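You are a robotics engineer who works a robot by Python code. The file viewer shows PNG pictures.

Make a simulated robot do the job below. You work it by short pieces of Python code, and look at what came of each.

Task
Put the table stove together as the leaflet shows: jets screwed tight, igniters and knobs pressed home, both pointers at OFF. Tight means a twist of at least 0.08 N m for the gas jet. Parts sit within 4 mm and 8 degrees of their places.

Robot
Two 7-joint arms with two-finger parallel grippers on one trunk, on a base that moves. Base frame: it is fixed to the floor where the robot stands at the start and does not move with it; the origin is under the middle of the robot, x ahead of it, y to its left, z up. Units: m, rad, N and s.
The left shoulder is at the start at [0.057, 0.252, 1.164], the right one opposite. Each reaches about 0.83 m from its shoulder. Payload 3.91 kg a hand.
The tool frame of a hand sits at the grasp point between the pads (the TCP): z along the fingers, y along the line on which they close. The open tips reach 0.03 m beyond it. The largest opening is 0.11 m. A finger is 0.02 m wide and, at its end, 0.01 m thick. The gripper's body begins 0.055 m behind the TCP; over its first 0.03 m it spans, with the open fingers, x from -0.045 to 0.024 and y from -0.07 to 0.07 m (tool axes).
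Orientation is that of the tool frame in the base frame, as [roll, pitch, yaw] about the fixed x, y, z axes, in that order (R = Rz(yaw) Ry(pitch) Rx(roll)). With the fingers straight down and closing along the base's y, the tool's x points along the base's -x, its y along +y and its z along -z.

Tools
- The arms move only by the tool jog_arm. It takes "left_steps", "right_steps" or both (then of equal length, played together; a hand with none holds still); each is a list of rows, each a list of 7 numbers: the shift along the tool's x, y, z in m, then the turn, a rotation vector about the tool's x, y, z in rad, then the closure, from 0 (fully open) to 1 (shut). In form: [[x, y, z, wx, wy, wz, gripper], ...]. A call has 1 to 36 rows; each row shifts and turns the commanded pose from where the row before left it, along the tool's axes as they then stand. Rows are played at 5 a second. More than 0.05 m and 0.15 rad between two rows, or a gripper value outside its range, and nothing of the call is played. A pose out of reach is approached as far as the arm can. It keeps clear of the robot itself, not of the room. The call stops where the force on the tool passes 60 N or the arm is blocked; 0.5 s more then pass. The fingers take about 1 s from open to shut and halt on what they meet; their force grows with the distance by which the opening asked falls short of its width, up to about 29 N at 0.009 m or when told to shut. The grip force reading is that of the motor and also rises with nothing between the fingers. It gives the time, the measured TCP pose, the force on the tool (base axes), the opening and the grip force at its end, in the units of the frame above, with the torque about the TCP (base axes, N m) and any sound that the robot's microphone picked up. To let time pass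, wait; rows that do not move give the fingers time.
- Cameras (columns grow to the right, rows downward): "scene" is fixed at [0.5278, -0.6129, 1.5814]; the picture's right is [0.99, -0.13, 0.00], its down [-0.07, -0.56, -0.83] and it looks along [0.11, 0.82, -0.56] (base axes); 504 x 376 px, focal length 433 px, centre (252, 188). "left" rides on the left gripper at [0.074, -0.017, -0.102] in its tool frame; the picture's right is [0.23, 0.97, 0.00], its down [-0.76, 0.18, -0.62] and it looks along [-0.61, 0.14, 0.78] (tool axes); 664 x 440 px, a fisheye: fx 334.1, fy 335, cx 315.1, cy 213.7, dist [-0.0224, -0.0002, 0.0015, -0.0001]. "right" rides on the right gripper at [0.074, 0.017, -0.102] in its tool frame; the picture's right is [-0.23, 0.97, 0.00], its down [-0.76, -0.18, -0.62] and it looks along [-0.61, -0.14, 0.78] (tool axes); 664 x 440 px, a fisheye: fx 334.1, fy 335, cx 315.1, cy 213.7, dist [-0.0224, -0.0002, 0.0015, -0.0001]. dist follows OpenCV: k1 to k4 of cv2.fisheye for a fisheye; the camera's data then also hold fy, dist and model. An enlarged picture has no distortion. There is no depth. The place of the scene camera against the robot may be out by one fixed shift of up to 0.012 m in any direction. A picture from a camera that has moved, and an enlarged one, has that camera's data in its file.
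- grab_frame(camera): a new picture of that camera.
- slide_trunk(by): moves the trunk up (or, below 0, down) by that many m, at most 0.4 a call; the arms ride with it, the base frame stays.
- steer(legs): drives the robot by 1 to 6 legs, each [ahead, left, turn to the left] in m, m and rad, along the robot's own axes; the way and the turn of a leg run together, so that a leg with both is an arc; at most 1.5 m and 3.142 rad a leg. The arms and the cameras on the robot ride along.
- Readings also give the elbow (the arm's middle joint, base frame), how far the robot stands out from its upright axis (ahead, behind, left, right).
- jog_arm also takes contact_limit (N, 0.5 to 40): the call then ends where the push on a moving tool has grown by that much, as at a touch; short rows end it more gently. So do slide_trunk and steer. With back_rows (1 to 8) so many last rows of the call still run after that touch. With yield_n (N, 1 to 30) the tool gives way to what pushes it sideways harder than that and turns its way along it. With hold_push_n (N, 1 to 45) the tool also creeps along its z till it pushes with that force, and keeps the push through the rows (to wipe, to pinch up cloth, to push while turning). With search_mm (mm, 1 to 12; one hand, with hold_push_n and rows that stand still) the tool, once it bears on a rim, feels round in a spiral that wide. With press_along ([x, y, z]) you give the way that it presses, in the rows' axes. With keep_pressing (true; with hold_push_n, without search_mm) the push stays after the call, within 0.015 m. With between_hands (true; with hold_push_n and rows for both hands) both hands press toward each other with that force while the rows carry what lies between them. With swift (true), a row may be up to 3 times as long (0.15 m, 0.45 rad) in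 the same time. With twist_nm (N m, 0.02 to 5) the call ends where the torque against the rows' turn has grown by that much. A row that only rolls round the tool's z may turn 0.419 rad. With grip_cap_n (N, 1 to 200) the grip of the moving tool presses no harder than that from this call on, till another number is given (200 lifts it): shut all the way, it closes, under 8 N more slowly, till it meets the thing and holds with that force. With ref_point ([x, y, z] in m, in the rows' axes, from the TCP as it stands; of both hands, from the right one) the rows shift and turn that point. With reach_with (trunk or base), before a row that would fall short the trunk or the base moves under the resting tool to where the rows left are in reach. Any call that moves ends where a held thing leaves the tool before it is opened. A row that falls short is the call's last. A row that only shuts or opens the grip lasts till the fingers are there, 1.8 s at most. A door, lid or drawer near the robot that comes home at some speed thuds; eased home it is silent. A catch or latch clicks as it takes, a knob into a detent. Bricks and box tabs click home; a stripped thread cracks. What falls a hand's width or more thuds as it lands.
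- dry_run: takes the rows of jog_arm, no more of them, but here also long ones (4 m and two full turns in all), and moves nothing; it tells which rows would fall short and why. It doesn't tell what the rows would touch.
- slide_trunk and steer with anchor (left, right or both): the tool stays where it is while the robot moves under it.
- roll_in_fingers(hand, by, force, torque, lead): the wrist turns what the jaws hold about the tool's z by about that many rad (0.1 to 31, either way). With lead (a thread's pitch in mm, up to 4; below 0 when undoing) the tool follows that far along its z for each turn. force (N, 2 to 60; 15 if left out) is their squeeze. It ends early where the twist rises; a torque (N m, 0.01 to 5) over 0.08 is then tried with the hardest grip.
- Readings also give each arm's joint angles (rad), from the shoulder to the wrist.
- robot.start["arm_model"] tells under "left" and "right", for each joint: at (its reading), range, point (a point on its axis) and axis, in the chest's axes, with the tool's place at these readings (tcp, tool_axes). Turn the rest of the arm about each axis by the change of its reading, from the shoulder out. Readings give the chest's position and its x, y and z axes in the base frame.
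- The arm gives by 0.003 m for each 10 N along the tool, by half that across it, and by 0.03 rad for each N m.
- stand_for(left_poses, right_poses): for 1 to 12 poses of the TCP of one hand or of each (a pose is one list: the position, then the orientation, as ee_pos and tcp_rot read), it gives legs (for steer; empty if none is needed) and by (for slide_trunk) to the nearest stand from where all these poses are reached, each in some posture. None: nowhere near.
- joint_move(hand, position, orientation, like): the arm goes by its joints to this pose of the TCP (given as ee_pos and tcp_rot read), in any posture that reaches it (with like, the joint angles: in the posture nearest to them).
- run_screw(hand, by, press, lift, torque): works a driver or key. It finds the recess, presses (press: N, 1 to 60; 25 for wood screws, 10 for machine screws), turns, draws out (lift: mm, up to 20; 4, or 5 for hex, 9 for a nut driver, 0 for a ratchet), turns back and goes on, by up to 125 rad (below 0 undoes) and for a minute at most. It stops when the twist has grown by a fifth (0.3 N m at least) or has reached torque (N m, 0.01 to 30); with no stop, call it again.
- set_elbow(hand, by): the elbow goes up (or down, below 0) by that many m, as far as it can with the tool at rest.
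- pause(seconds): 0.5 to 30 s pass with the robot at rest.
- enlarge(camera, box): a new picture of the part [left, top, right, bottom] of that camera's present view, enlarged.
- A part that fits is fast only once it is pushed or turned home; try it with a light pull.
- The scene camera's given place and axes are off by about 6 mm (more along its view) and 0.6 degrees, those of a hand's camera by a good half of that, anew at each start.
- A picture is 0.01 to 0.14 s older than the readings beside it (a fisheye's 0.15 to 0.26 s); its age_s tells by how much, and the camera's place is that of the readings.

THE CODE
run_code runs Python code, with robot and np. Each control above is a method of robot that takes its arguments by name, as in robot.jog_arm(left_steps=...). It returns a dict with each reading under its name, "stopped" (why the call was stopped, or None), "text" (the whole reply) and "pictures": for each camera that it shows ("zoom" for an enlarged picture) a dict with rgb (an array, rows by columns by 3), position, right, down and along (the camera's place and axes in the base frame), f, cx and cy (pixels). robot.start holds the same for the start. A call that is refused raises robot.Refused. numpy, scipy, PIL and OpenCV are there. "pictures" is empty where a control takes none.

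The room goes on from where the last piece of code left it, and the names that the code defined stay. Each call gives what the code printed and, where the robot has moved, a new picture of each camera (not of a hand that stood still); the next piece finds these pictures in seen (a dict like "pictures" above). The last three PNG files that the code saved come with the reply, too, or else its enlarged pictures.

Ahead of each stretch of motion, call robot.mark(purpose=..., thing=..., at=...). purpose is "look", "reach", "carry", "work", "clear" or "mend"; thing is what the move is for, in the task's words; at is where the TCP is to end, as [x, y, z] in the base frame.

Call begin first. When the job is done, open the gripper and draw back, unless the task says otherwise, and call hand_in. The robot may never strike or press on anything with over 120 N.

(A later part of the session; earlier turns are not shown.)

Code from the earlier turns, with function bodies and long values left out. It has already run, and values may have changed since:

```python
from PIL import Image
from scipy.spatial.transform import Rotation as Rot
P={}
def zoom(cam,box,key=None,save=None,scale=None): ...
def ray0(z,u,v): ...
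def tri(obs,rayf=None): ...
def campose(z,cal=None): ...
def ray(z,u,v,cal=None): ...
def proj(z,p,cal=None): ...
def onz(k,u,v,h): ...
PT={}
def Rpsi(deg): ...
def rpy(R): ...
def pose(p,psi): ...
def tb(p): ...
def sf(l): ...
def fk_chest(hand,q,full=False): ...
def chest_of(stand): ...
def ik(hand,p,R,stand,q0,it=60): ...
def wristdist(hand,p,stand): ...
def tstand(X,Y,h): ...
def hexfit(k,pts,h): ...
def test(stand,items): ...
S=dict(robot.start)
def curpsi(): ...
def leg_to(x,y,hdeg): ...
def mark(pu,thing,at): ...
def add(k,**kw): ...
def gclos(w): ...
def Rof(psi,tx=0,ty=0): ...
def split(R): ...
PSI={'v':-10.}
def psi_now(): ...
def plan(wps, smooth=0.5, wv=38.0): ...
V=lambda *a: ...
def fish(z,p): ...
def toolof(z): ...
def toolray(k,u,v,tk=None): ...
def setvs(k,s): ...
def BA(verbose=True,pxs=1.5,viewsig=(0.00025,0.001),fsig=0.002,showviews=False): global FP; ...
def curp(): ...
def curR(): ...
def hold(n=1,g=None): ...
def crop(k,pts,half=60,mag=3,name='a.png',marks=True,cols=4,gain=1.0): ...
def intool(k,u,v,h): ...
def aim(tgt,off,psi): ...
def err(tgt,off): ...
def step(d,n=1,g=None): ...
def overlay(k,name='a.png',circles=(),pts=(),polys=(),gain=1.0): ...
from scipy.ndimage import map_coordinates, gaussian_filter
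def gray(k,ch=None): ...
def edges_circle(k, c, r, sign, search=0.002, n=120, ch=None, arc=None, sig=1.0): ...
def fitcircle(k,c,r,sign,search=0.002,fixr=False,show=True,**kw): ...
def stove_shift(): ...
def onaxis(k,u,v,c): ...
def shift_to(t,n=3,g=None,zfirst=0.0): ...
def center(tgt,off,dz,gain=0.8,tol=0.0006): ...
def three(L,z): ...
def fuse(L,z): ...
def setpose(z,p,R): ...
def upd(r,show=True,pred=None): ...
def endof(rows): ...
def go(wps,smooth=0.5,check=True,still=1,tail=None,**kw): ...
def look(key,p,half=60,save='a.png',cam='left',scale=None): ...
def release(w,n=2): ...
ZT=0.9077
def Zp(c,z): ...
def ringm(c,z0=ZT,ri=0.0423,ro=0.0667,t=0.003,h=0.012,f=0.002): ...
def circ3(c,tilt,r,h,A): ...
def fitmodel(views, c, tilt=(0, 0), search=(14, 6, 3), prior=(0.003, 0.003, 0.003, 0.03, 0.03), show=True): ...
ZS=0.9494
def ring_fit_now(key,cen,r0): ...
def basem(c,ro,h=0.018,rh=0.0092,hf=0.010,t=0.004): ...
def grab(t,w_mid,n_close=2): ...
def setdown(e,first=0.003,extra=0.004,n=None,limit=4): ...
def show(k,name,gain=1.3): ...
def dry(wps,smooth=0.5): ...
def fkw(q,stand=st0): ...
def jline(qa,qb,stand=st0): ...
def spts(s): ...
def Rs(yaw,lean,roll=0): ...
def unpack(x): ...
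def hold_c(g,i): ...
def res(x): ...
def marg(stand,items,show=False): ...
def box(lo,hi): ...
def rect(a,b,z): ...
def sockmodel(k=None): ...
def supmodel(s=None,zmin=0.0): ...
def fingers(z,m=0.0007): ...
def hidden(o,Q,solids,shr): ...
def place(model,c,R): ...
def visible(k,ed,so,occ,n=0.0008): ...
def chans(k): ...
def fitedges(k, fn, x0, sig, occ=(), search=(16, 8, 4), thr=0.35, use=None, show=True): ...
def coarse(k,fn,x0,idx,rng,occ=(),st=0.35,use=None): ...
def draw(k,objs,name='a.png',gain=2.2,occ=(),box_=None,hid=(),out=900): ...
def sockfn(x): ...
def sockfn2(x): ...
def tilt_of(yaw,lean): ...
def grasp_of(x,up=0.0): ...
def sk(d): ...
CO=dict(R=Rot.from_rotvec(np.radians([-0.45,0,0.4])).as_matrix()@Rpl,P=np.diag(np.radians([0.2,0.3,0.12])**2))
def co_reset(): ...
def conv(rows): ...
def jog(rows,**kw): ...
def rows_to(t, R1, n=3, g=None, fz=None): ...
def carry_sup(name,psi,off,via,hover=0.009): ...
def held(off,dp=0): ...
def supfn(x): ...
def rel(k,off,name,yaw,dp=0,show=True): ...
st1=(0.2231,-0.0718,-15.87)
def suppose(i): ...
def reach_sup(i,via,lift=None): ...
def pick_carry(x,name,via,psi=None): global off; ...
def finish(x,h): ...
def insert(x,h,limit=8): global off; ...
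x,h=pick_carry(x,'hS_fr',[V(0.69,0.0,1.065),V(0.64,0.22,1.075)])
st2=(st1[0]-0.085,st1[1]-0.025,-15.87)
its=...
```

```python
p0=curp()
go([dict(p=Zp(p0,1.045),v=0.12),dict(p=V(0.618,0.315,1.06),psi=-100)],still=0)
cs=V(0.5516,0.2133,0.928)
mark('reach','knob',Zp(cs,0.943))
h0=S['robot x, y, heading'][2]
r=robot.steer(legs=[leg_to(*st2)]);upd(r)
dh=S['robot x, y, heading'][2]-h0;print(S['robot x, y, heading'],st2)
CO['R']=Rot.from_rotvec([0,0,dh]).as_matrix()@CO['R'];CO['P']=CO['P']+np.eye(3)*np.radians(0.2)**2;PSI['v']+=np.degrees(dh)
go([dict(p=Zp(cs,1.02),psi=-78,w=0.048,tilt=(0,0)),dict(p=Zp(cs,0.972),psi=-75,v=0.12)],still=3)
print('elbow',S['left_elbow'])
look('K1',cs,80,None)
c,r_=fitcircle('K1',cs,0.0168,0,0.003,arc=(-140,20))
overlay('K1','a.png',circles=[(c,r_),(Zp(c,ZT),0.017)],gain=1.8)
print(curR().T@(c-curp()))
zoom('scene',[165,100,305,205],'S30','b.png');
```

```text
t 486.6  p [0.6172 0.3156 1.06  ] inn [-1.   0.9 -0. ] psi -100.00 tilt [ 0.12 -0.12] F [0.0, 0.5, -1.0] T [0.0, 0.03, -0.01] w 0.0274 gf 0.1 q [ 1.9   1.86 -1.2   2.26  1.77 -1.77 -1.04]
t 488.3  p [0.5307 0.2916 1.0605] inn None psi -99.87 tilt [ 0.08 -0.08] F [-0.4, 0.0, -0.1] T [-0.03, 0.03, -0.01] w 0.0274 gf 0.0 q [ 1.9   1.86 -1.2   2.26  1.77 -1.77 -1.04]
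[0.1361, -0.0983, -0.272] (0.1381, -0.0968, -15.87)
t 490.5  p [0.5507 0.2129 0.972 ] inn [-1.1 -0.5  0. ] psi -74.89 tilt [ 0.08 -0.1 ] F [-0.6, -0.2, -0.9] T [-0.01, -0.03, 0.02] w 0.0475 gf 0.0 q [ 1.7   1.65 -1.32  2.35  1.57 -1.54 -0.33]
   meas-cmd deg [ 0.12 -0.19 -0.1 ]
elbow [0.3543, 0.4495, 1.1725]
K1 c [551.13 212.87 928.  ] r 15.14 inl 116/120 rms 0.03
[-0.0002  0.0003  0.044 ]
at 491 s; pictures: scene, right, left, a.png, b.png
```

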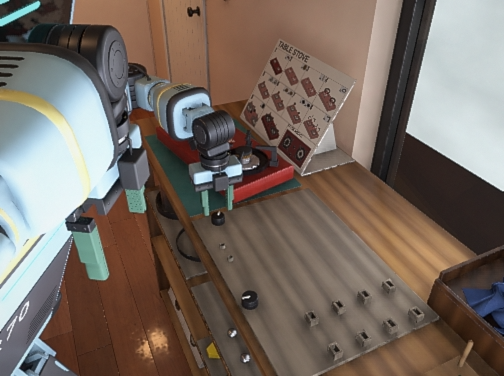

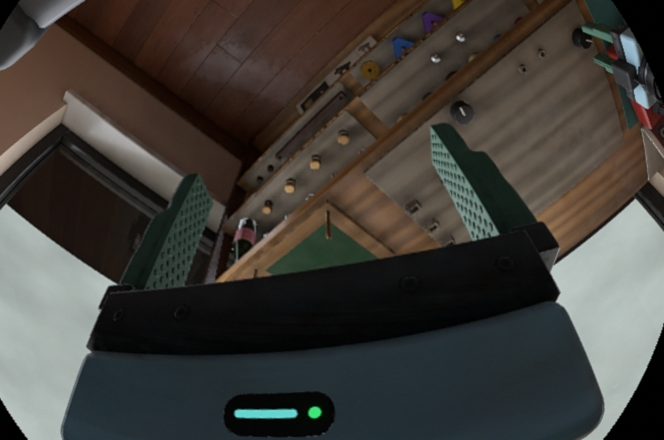

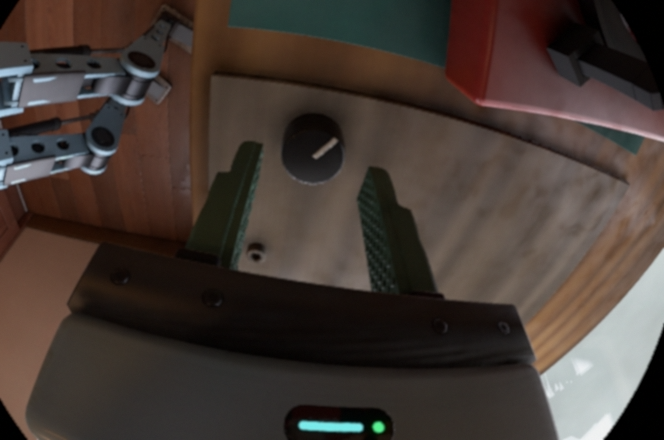

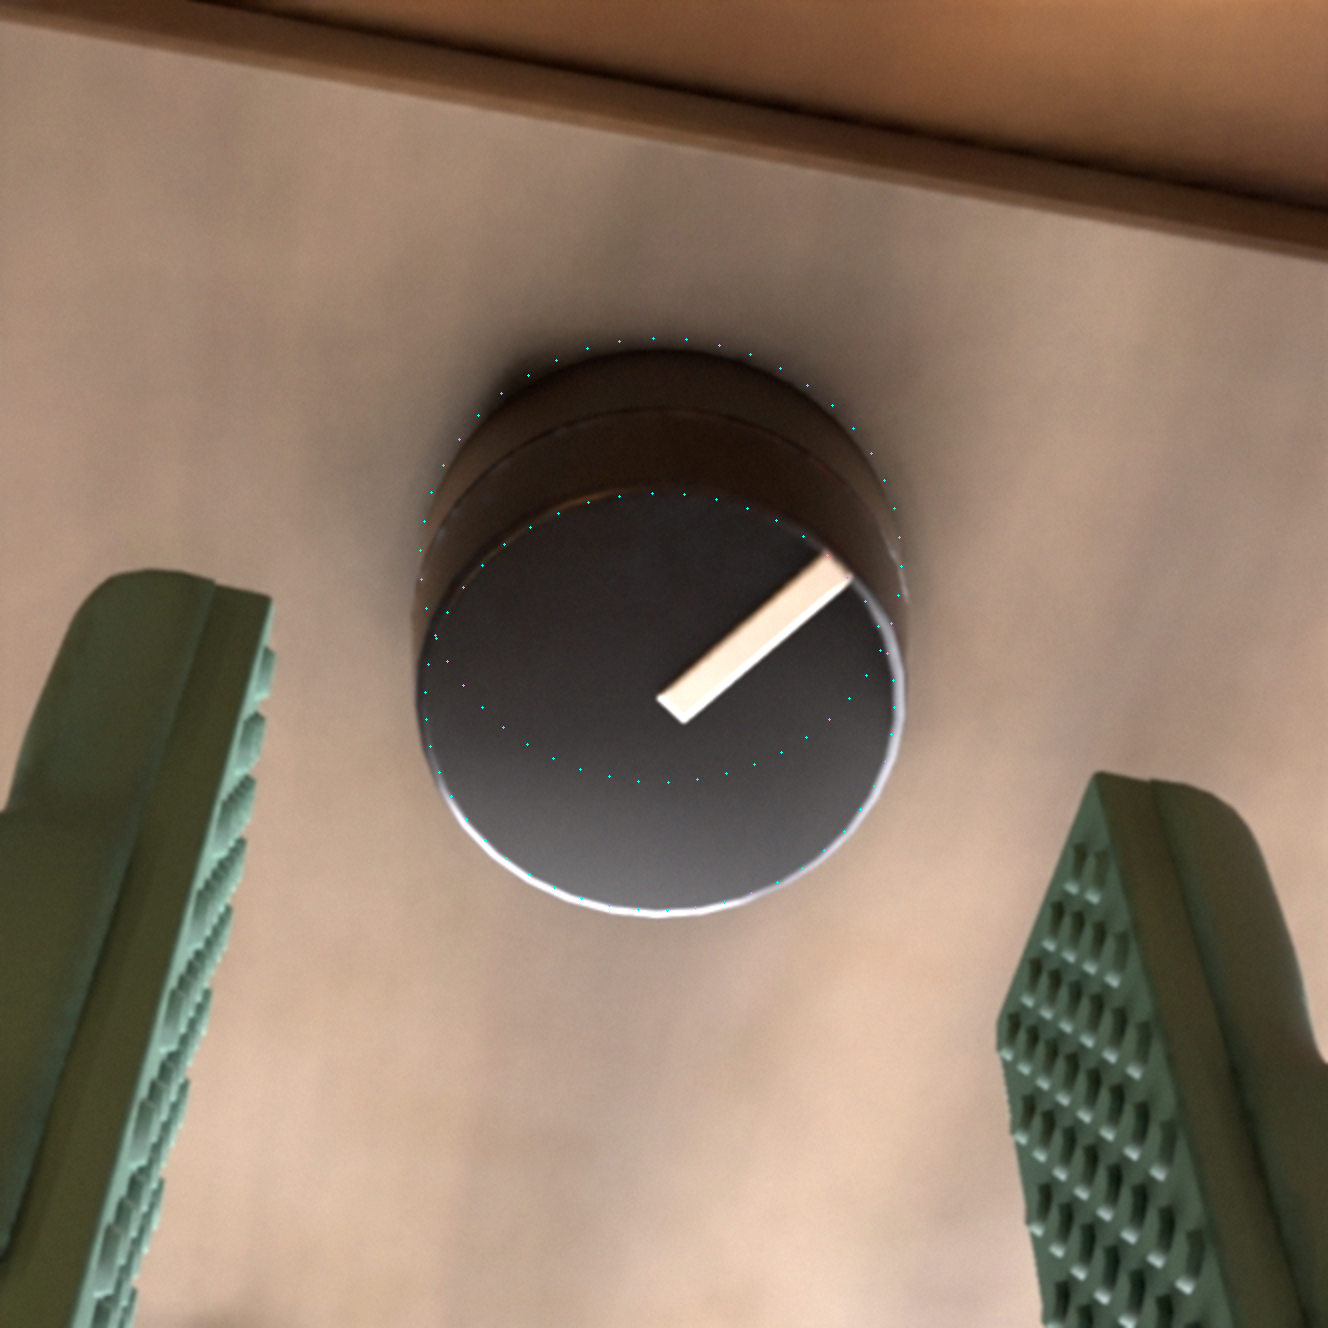

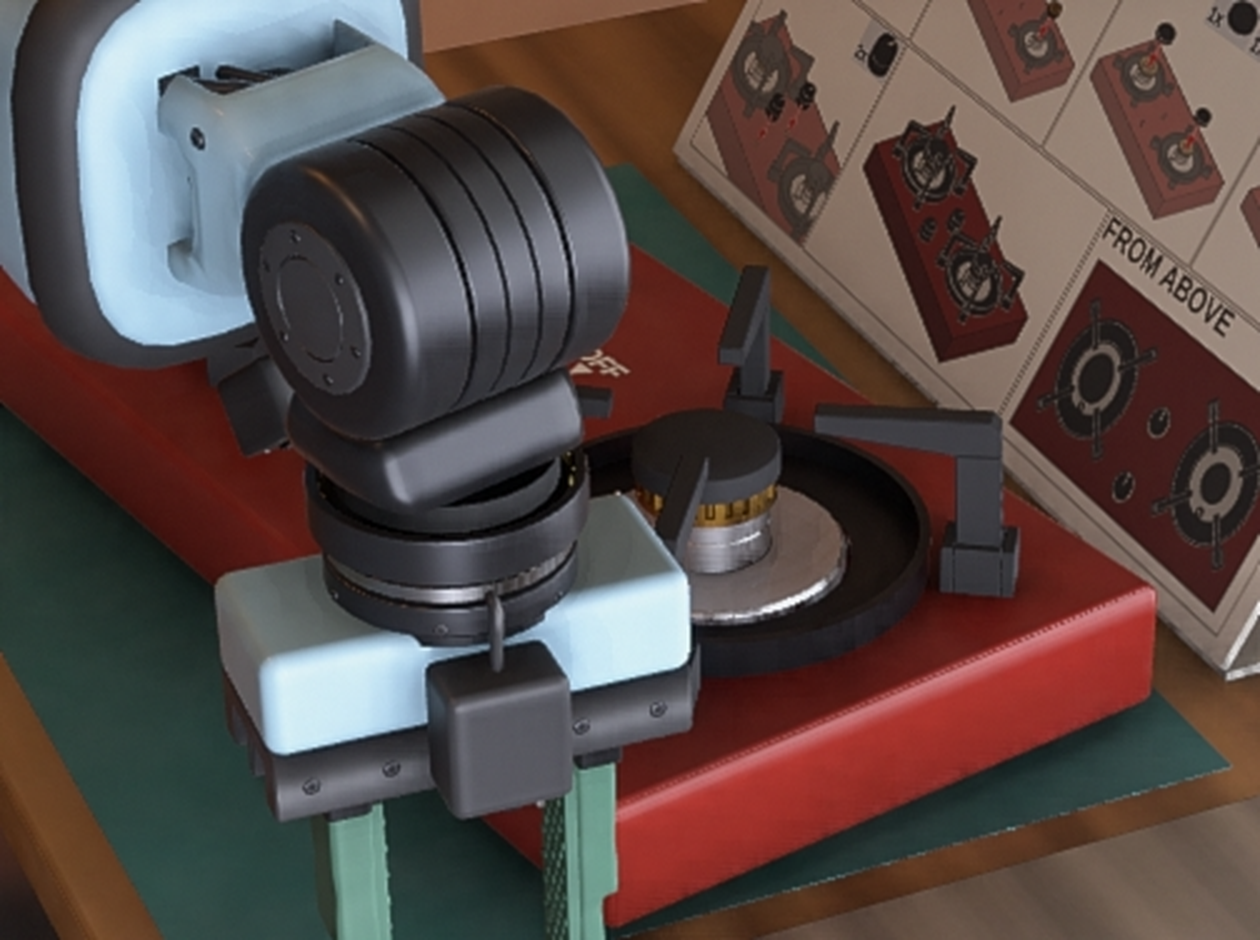

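```python
from scipy.ndimage import label
def pointer(k,c,ztop):
    z=P[k];gx=np.arange(-0.0145,0.0145,0.0001);X,Y=np.meshgrid(gx,gx);Q=np.c_[X.ravel()+c[0],Y.ravel()+c[1],np.full(X.size,ztop)]
    uv=proj(z,Q)/z['disp'];I=map_coordinates(z['rgb'].astype(float).mean(2),[uv[:,1]-.5,uv[:,0]-.5],order=1).reshape(X.shape)
    ins=X**2+Y**2<0.0138**2;bg=np.median(I[ins]);m=(I>0.5*(bg+np.percentile(I[ins],98)))&ins
    lb,n=label(m);m=lb==(np.bincount(lb[lb>0]).argmax());pts=np.c_[X[m],Y[m]];mu=pts.mean(0);d=np.linalg.svd(pts-mu,full_matrices=False)[2][0]
    d*=np.sign(d@mu);a=np.degrees(np.arctan2(d[1],d[0]));print(k,'pointer %.1f deg'%a,'by centroid %.1f'%np.degrees(np.arctan2(mu[1],mu[0])),'r %.1f'%(np.linalg.norm(mu)*1000),'area %.1f'%(m.sum()*0.01));return a
cb,rb=fitcircle('K1',Zp(c,ZT),0.0163,1,0.0015,arc=(50,190))
ct,rt=fitcircle('K1',Zp(c,0.927),0.0152,1,0.0012,arc=(-150,30))
c=Zp(0.5*(cb+ct),0.927)
a=pointer('K1',c,0.928);dpsi=a-psi_now()
grab(Zp(c,0.9412)-curR()@V(0,0.0003,0),0.039)
gz=curp()[2];off=V(0,0.0003,gz-ZT)   # knob bottom centre
psi=29.35-dpsi;print('psi',psi)
hov=aim(Zp(PT['spinB'],0.9594+0.008),off,psi)
mark('carry','knob',aim(Zp(PT['spinB'],ZS+0.001),off,psi))
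p0=curp()
go([dict(p=p0+V(0,0,0.012),v=0.05),dict(p=p0+V(0,0.005,0.10)),dict(p=V(0.565,0.30,1.068),psi=-88),dict(p=V(0.582,0.48,1.068),psi=psi+4),dict(p=Zp(hov,1.055),psi=psi),dict(p=hov,v=0.1)],still=3)
look('K2',curp()+curR()@V(0.008,0,0.03),100,None)
ct,rt=fitcircle('K2',curp()+curR()@(off-V(0,0,0.0193)),0.0152,0,0.0015,arc=(psi-60,psi+85))
cb,rb=fitcircle('K2',curp()+curR()@off,0.0163,1,0.0015,arc=(psi+135,psi+250))
print(curR().T@(ct-curp()),curR().T@(cb-curp()))
pointer('K2',ct,ct[2]+0.001)
overlay('K2','a.png',circles=[(ct,rt),(cb,rb),(PT['spinB'],0.003)],pts=[PT['offB']],gain=1.8)
zoom('scene',[190,120,253,167],'S31','b.png');
```

```text
K1 c [551.36 212.38 907.7 ] r 16.93 inl 107/113 rms 0.03
K1 c [551.39 212.39 927.  ] r 15.25 inl 110/120 rms 0.03
K1 pointer 72.1 deg by centroid 72.0 r 7.3 area 31.9
t 492.6  p [0.5506 0.2131 0.9411] inn [-0.7  1.1 -0.2] psi -74.93 tilt [ 0.09 -0.1 ] F [-0.2, 0.4, -0.5] T [0.0, -0.01, 0.03] w 0.0326 gf 29.1 q [ 1.64  1.64 -1.37  2.34  1.49 -1.45 -0.33]
psi -117.67254621506012
t 496.7  p [0.5863 0.5274 1.0004] inn [ 0.5 -0.2 -0.4] psi -117.74 tilt [-0.1   0.07] F [0.0, 0.5, -0.7] T [0.01, 0.01, -0.01] w 0.0326 gf 28.3 q [ 1.84  1.85 -1.41  1.46  1.61 -1.6  -2.17]
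   meas-cmd deg [-0.04 -0.   -0.15]
K2 c [585.76 526.64 986.34] r 15.85 inl 104/120 rms 0.09
K2 c [585.8  526.11 967.04] r 16.73 inl 111/119 rms 0.08
[-0.0009 -0.0001  0.0141] [-0.0013  0.0002  0.0334]
K2 pointer 29.7 deg by centroid 25.2 r 7.1 area 32.8
at 497 s; pictures: scene, left, a.png, b.png
```

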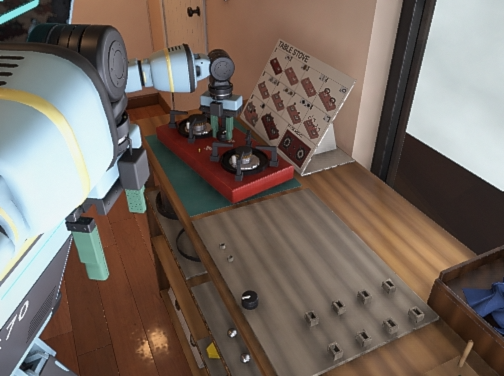

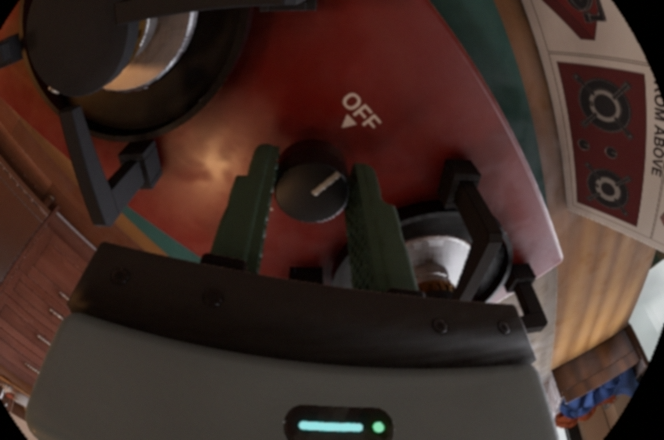

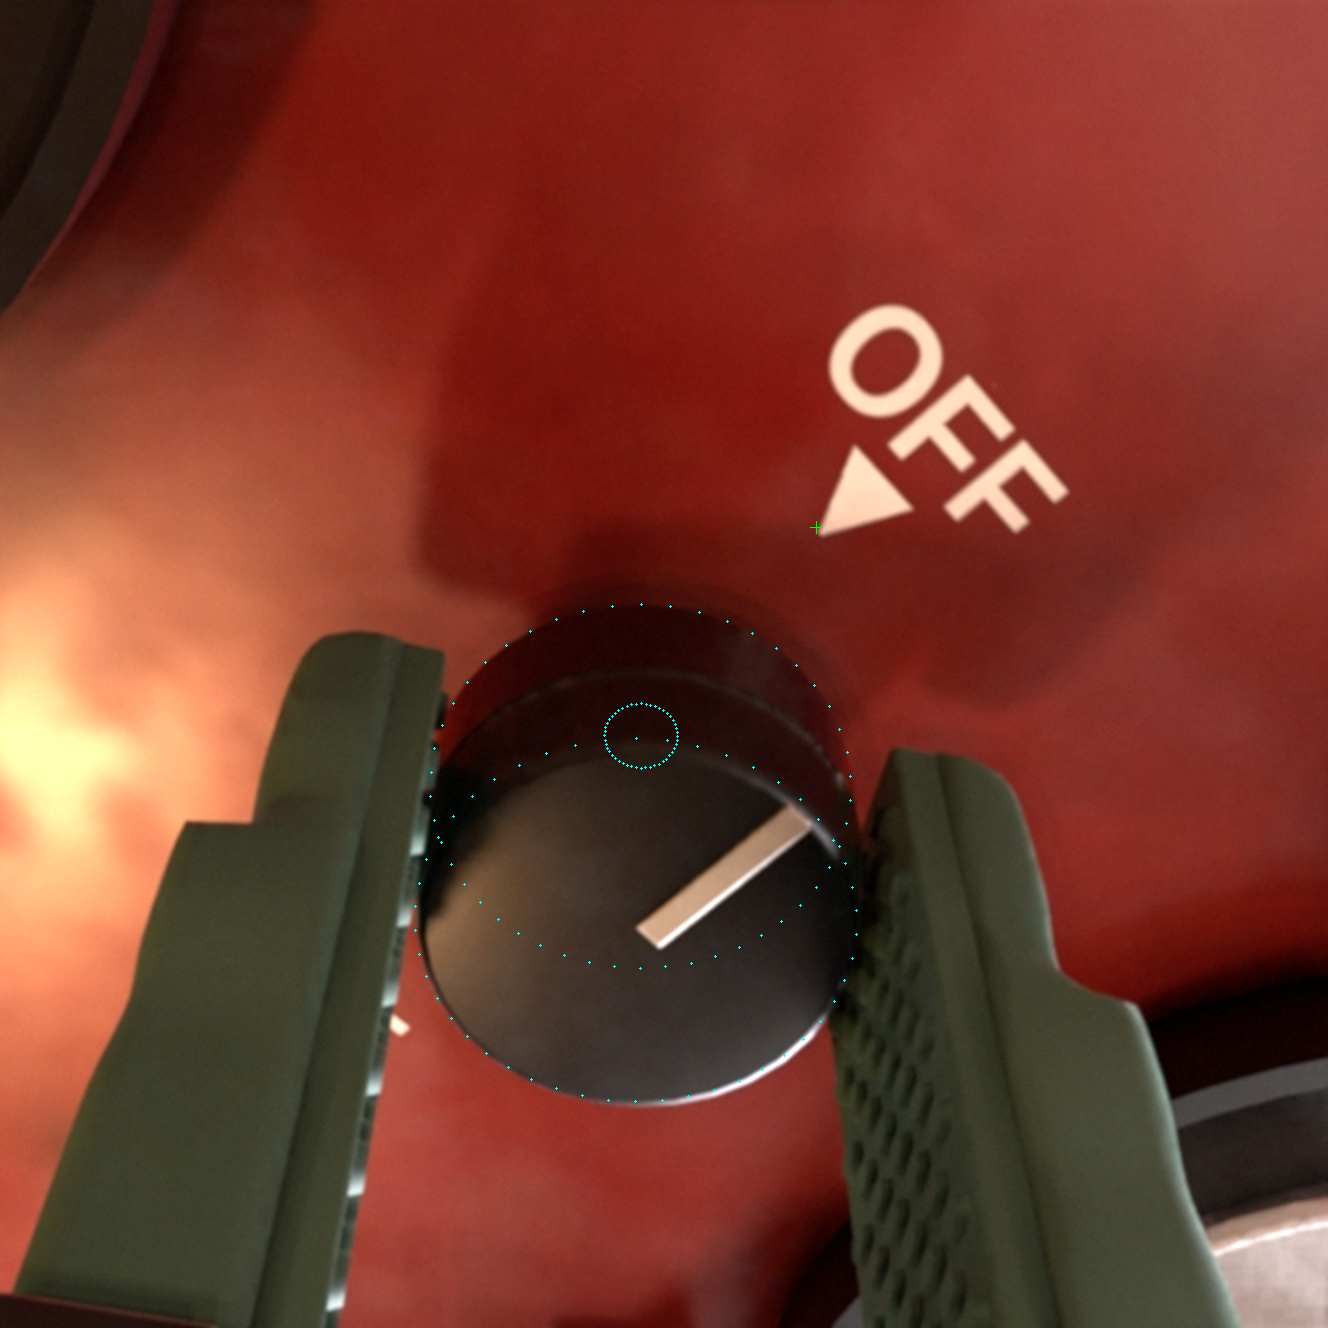

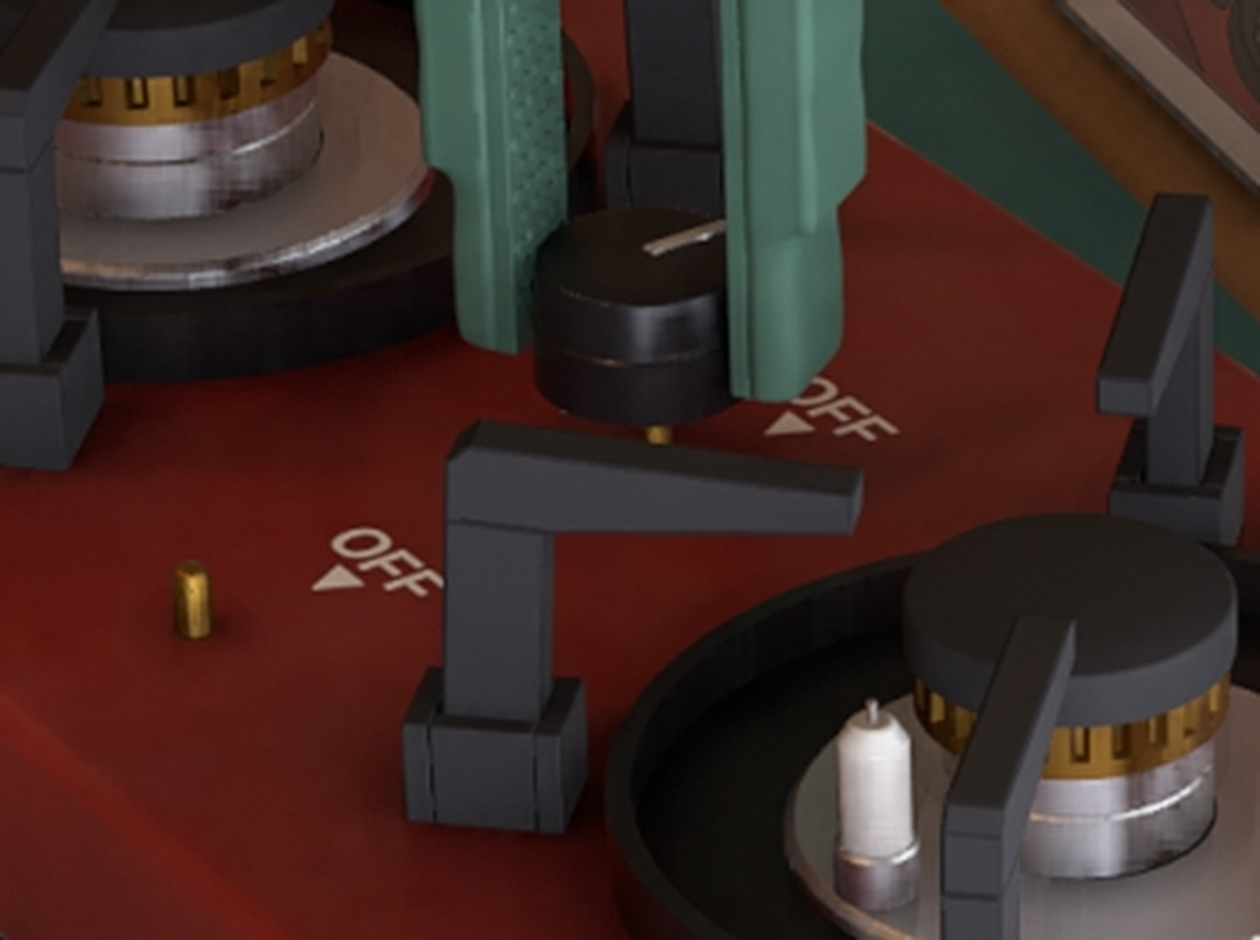

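```python
def knob_in_hand(k,off):
    ps=psi_now();c0=curp()+curR()@off
    cb,_=fitcircle(k,c0,0.0169,1,0.0012,arc=(ps+135,ps+250),fixr=True)
    return cb
cb=knob_in_hand('K2',off)
pin=onz('K2',648,938,cb[2]+0.0203);print('pointer inner end',pin)
tip=onz('K2',818,537,ZS);sp_=tip-0.0199*V(np.cos(np.radians(29.35)),np.sin(np.radians(29.35)),0);print('tip',tip,'spindle',sp_,'PT',PT['spinB'])
# scene check: spindle in the earlier picture S27, knob in S31
s0=onz('S27',653,411,0.9594);print('scene spindle',s0,'scene pointer end',onz('S31',647,248,cb[2]+0.0203))
k_,_=fitcircle('S31',cb+Zp(s0-sp_,0),0.0169,1,0.002,arc=(185,305),fixr=True)
print('scene knob - spindle',(k_-s0)*1000,' hand',(cb-sp_)*1000,(pin-sp_)*1000)
```

```text
K2 c [585.71 525.91 967.04] r 16.90 inl 108/120 rms 0.06
pointer inner end [0.5867 0.5267 0.9873]
tip [0.6034 0.5363 0.9494] spindle [0.586  0.5266 0.9494] PT [0.5861 0.5274 0.9594]
scene spindle [0.5862 0.5281 0.9594] scene pointer end [0.5861 0.5265 0.9873]
S31 c [585.63 525.99 967.04] r 16.90 inl 70/86 rms 0.08
scene knob - spindle [-0.5771 -2.0743  7.6372]  hand [-0.3353 -0.6407 17.6372] [ 0.6249  0.1019 37.9372]
at 497 s; pictures: none, as the robot has not moved
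```

```python
off=curR().T@(cb+V(0.0001,0.0001,0)-curp())
mark('work','knob',aim(Zp(PT['spinB'],ZS+0.001),off,psi))
e=err(Zp(sp_,ZS),off)/1000
setdown(e,first=0.003,extra=0.002,n=7,limit=4)
f=curp()+curR()@off;print('knob bottom above stove top mm %.1f'%((f[2]-ZS)*1000),(f-sp_)[:2]*1000)
zoom('scene',[190,120,253,167],'S32',None);draw('S32',[],'a.png',gain=1.5,box_=(400,150,950,650))
```

```text
part-target mm [-0.24 -0.54 17.64]
t 499.0 STOP p [0.5867 0.5285 0.9843] inn None psi -117.72 tilt [-0.08  0.03] F [-0.8, 1.9, -1.8] T [0.02, -0.02, -0.02] w 0.0326 gf 29.1 q [ 1.83  1.85 -1.45  1.46  1.62 -1.54 -2.18]
    heard: snap | stopped in row 8 (left hand): the force on the tool changed by as much as was asked; the commanded pose now lies on the row's line, as far along as the tool got
knob bottom above stove top mm 1.5 [0.1832 0.6173]
at 499 s; pictures: scene, left, a.png
```

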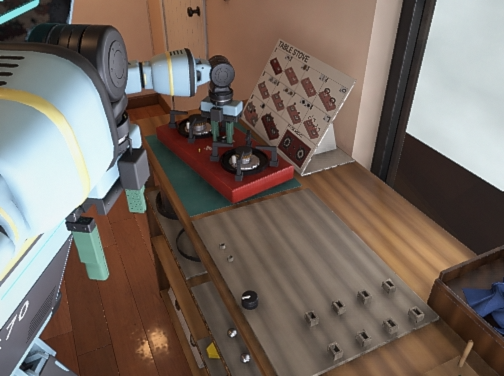

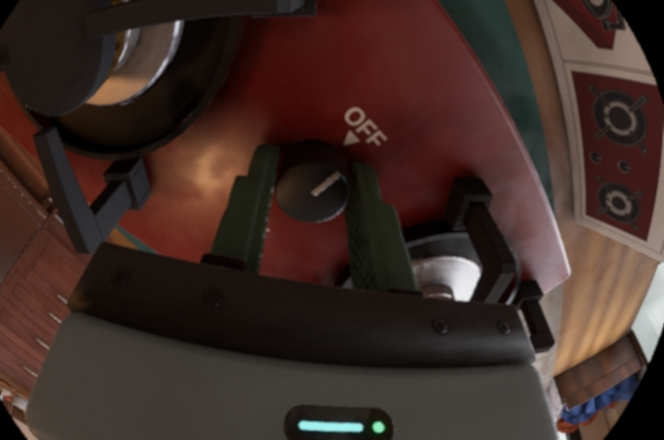

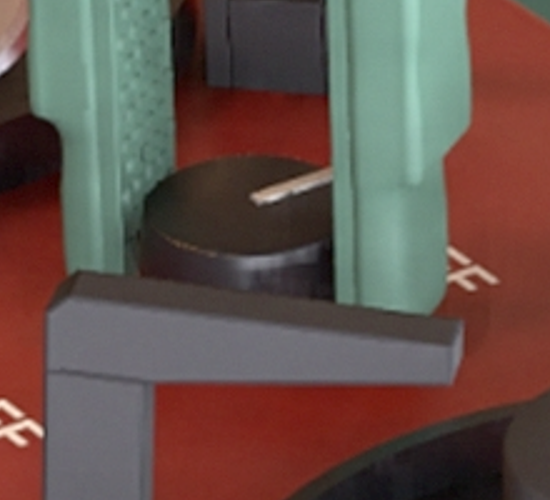

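```python
jog(hold(7),hold_push_n=14)
f=curp()+curR()@off;print('knob bottom mm %.1f'%((f[2]-ZS)*1000))
F=S['left_ft_force'][2];up=max(F,0)/2600+0.002
jog(step([0,0,up],2)+hold(2))
f=curp()+curR()@off;print('up',up,'knob bottom mm %.1f'%((f[2]-ZS)*1000),S.get('left_mean force'))
```

```text
t 500.6  p [0.5868 0.5287 0.9836] inn None psi -117.70 tilt [ 0.27 -0.15] F [-2.5, 3.8, 13.7] T [0.09, 0.09, -0.02] w 0.0326 gf 28.8 q [ 1.82  1.85 -1.45  1.46  1.62 -1.53 -2.17]
knob bottom mm 0.8
t 501.5  p [0.5869 0.5288 0.9838] inn None psi -117.76 tilt [ 0.16 -0.12] F [1.1, 3.5, -0.8] T [0.06, -0.04, 0.0] w 0.0326 gf 28.9 q [ 1.82  1.86 -1.45  1.46  1.62 -1.54 -2.17]
up 0.007269230769230769 knob bottom mm 1.0 [-0.17, 3.02, -0.07]
at 502 s; pictures: scene
```

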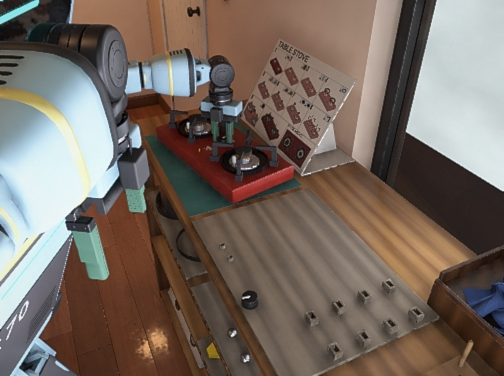

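```python
jog(step([0,0,0.003],1)+hold(3))
f=curp()+curR()@off;print('knob bottom mm %.1f'%((f[2]-ZS)*1000),S.get('left_mean force'))
```

```text
t 502.4  p [0.587  0.5291 0.9871] inn [0.2 0.4 0.5] psi -117.75 tilt [-0.06 -0.08] F [0.0, 0.5, -0.2] T [0.0, -0.01, 0.04] w 0.0326 gf 28.6 q [ 1.82  1.86 -1.44  1.46  1.62 -1.55 -2.17]
    heard: pop
knob bottom mm 4.3 [0.33, 0.07, 0.13]
at 502 s; pictures: scene, left
```

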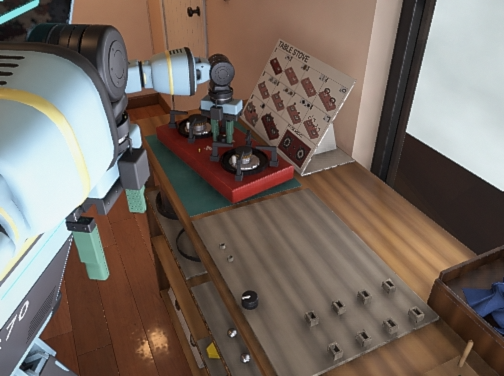

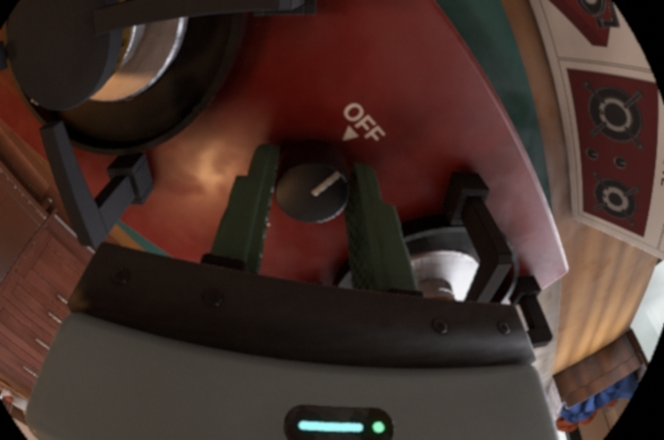

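```python
mark('mend','knob',aim(Zp(PT['spinB'],ZS+0.001),off,psi))
jog(step([0,0,0.008],2)+hold(1))
jog(step([0,0.0002,-0.014],6),contact_limit=4)
f=curp()+curR()@off;print('knob bottom mm %.1f'%((f[2]-ZS)*1000))
jog(hold(7),hold_push_n=14)
f=curp()+curR()@off;print('knob bottom mm %.1f'%((f[2]-ZS)*1000))
```

```text
t 503.1  p [0.5866 0.5289 0.9953] inn [-0.6 -0.2  0.3] psi -117.76 tilt [ 0.02 -0.03] F [0.2, 0.2, -0.4] T [0.01, -0.01, 0.01] w 0.0326 gf 28.8 q [ 1.82  1.86 -1.42  1.46  1.62 -1.57 -2.17]
t 505.0 STOP p [0.5861 0.5286 0.9831] inn None psi -117.75 tilt [ 0.01 -0.  ] F [-2.0, 0.0, -1.8] T [0.02, 0.04, 0.01] w 0.0326 gf 29.3 q [ 1.81  1.85 -1.44  1.46  1.62 -1.54 -2.17]
    heard: snap | stopped in row 6 (left hand): the force on the tool changed by as much as was asked; the commanded pose now lies on the row's line, as far along as the tool got
knob bottom mm 0.3
t 506.6  p [0.586  0.5277 0.9832] inn None psi -117.69 tilt [ 0.08 -0.23] F [-3.0, 1.5, 15.1] T [0.03, 0.14, -0.03] w 0.0326 gf 29.2 q [ 1.8   1.85 -1.44  1.46  1.62 -1.53 -2.18]
knob bottom mm 0.4
at 507 s; pictures: scene, left
```

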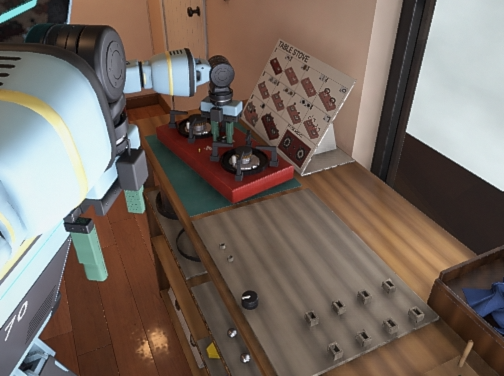

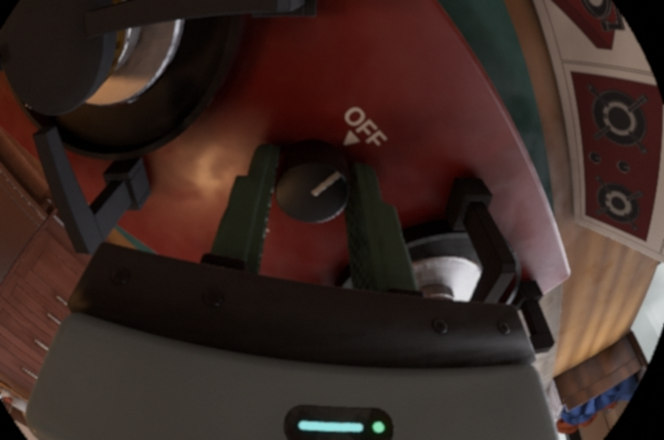

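```python
def pullcheck(F0):
    jog(step([0,0,F0/1950],2)+hold(3))
    Fz=S['left_mean force'][2];print('mean',S['left_mean force'])
    if Fz>-1.5:
        jog(step([0,0,min(0.0016,(Fz+2.2)/2600)],1)+hold(3));print('mean',S['left_mean force'])
    f=curp()+curR()@off;print('knob bottom mm %.1f'%((f[2]-ZS)*1000))
mark('work','knob',curp())
pullcheck(15.1)
```

```text
t 507.7  p [0.586  0.5282 0.9838] inn None psi -117.72 tilt [ 0.05 -0.13] F [-2.2, 2.3, -2.6] T [0.05, -0.03, -0.02] w 0.0326 gf 29.6 q [ 1.8   1.86 -1.44  1.46  1.62 -1.53 -2.17]
mean [-2.38, 2.17, -2.51]
knob bottom mm 1.0
at 508 s; pictures: scene
```

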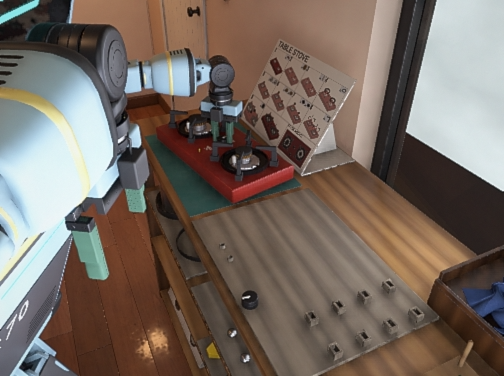

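```python
mark('clear','knob',curp()+V(0,0,0.07))
release(0.046,2)
look('K3',curp()+curR()@V(0.008,0,0.025),100,None)
ct,rt=fitcircle('K3',Zp(PT['spinB'],0.9697),0.01525,1,0.0015,arc=(psi-50,psi+95),fixr=True)
pointer('K3',ct,0.9707);draw('K3',[],'b.png',gain=1.6,out=600)
cs=V(0.5962,-0.0487,0.927);p0=curp()
mark('reach','knob',Zp(cs,0.941))
go([dict(p=Zp(p0,1.052),v=0.12),dict(p=V(0.588,0.45,1.065),psi=-113),dict(p=V(0.595,0.26,1.062),psi=-104,w=0.048),dict(p=V(0.596,-0.02,1.02),psi=-91),dict(p=Zp(cs,1.0),psi=-90),dict(p=Zp(cs,0.972),v=0.12)],still=3)
print('elbow',S['left_elbow'])
look('K4',cs,80,None)
ct,rt=fitcircle('K4',cs,0.01525,1,0.003,arc=(-160,10))
cb,rb=fitcircle('K4',Zp(ct,ZT),0.0169,1,0.0015,arc=(35,175))
c=Zp(0.5*(cb+ct),0.927);a=pointer('K4',c,0.928)
overlay('K4','a.png',circles=[(ct,rt),(cb,rb)],gain=1.8);Image.open('a.png').crop((300,250,1030,1000)).save('a.png')
print(curR().T@(c-curp()))
```

```text
t 508.9  p [0.586  0.5284 0.9839] inn [-0.1  0.2  0.2] psi -117.67 tilt [ 0.   -0.14] F [1.0, 0.6, -0.8] T [0.01, 0.03, -0.01] w 0.046 gf 0.2 q [ 1.8   1.86 -1.44  1.46  1.63 -1.53 -2.17]
K3 c [585.07 527.18 969.7 ] r 15.25 inl 120/120 rms 0.09
K3 pointer 29.6 deg by centroid 28.7 r 7.4 area 31.6
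t 514.0  p [ 0.5972 -0.048   0.9725] inn [1.  0.7 0.5] psi -90.09 tilt [-0.04 -0.14] F [0.4, 1.0, 0.2] T [-0.01, -0.02, 0.02] w 0.0481 gf 0.0 q [ 1.78  0.75 -1.35  2.05  1.48 -1.71 -0.02]
   meas-cmd deg [ 0.01 -0.12 -0.17]
elbow [0.5646, 0.2543, 1.1206]
K4 c [595.69 -49.2  927.  ] r 15.58 inl 109/120 rms 0.09
K4 c [596.01 -49.68 907.7 ] r 17.05 inl 108/114 rms 0.03
K4 pointer -168.5 deg by centroid -168.4 r 7.2 area 32.5
[-0.0014 -0.0014  0.0455]
at 514 s; pictures: scene, left, b.png, a.png
```

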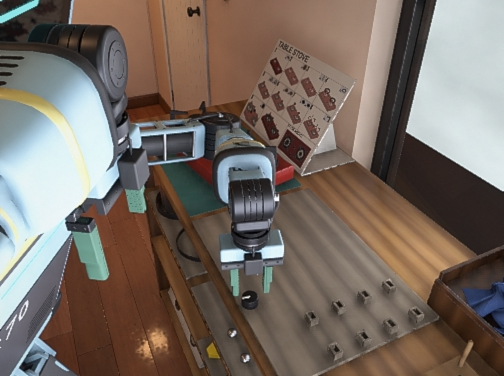

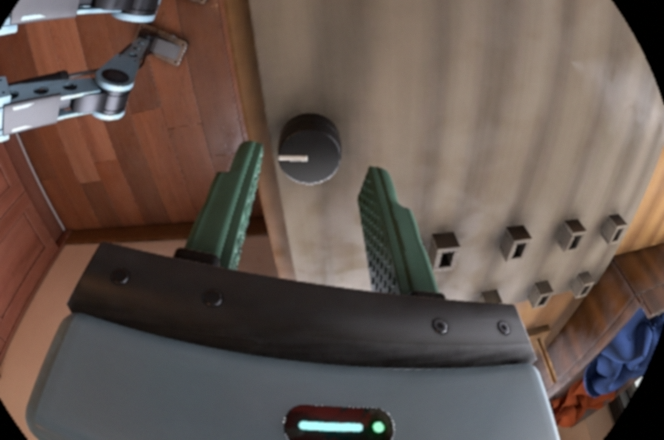

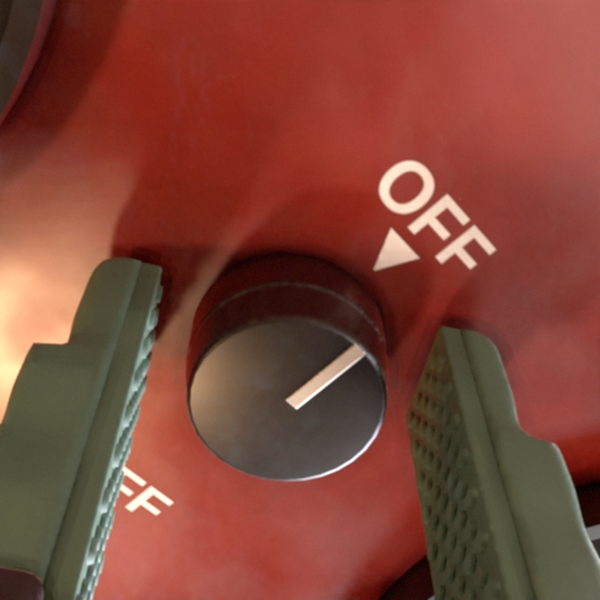

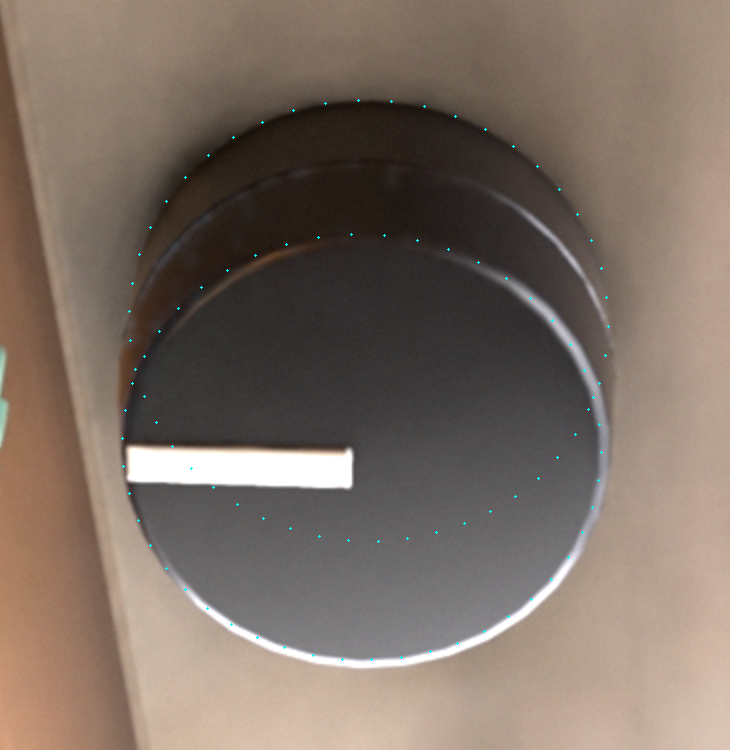

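```python
dpsi=a-psi_now()
grab(Zp(c,0.9412)-curR()@V(0,0.0003,0),0.039)
gz=curp()[2];off=V(0,0.0003,gz-ZT);print('elbow',S['left_elbow'])
psi=29.35-dpsi;print('psi',psi)
hov=aim(Zp(PT['spinF'],0.9594+0.008),off,psi)
mark('carry','knob',aim(Zp(PT['spinF'],ZS+0.001),off,psi))
p0=curp()
go([dict(p=p0+V(0,0,0.012),v=0.05),dict(p=p0+V(0,0.01,0.07),psi=-78),dict(p=V(0.58,0.18,1.066),psi=0),dict(p=V(0.53,0.43,1.068),psi=psi-20),dict(p=Zp(hov,1.058),psi=psi),dict(p=hov,v=0.1)],still=3)
look('K5',curp()+curR()@V(0.0,0,0.03),100,None)
cb=knob_in_hand('K5',off);print(curR().T@(cb-curp()))
pointer('K5',cb+V(0,0,0.0193),cb[2]+0.0203)
overlay('K5','a.png',circles=[(cb,0.0169),(cb+V(0,0,0.0193),0.01525)],pts=[PT['offF']],gain=1.8)
zoom('scene',[190,120,253,167],'S33','b.png');
```

```text
t 516.1  p [ 0.595  -0.0495  0.9413] inn [-0.7 -0.   0.1] psi -90.08 tilt [ 0.01 -0.1 ] F [0.8, -0.1, -0.1] T [0.01, 0.01, -0.04] w 0.0327 gf 29.2 q [ 1.72  0.74 -1.38  2.05  1.4  -1.67 -0.02]
elbow [0.5634, 0.2546, 1.105]
psi 107.7915853724297
t 523.4  p [0.5179 0.4857 1.0028] inn [ 1.3 -2.7  1.9] psi 108.03 tilt [-0.09  0.  ] F [-0.1, -0.4, -0.2] T [0.01, -0.01, -0.02] w 0.0327 gf 28.5 q [ 1.83  2.08 -1.42  1.81  1.65 -1.57  1.89]
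   meas-cmd deg [-0.12 -0.01  0.11]
K5 c [519.32 484.93 969.23] r 16.90 inl 50/100 rms 0.11
[ 0.0011 -0.0011  0.0336]
K5 pointer 28.5 deg by centroid 37.1 r 6.7 area 41.0
at 523 s; pictures: scene, left, a.png, b.png
```

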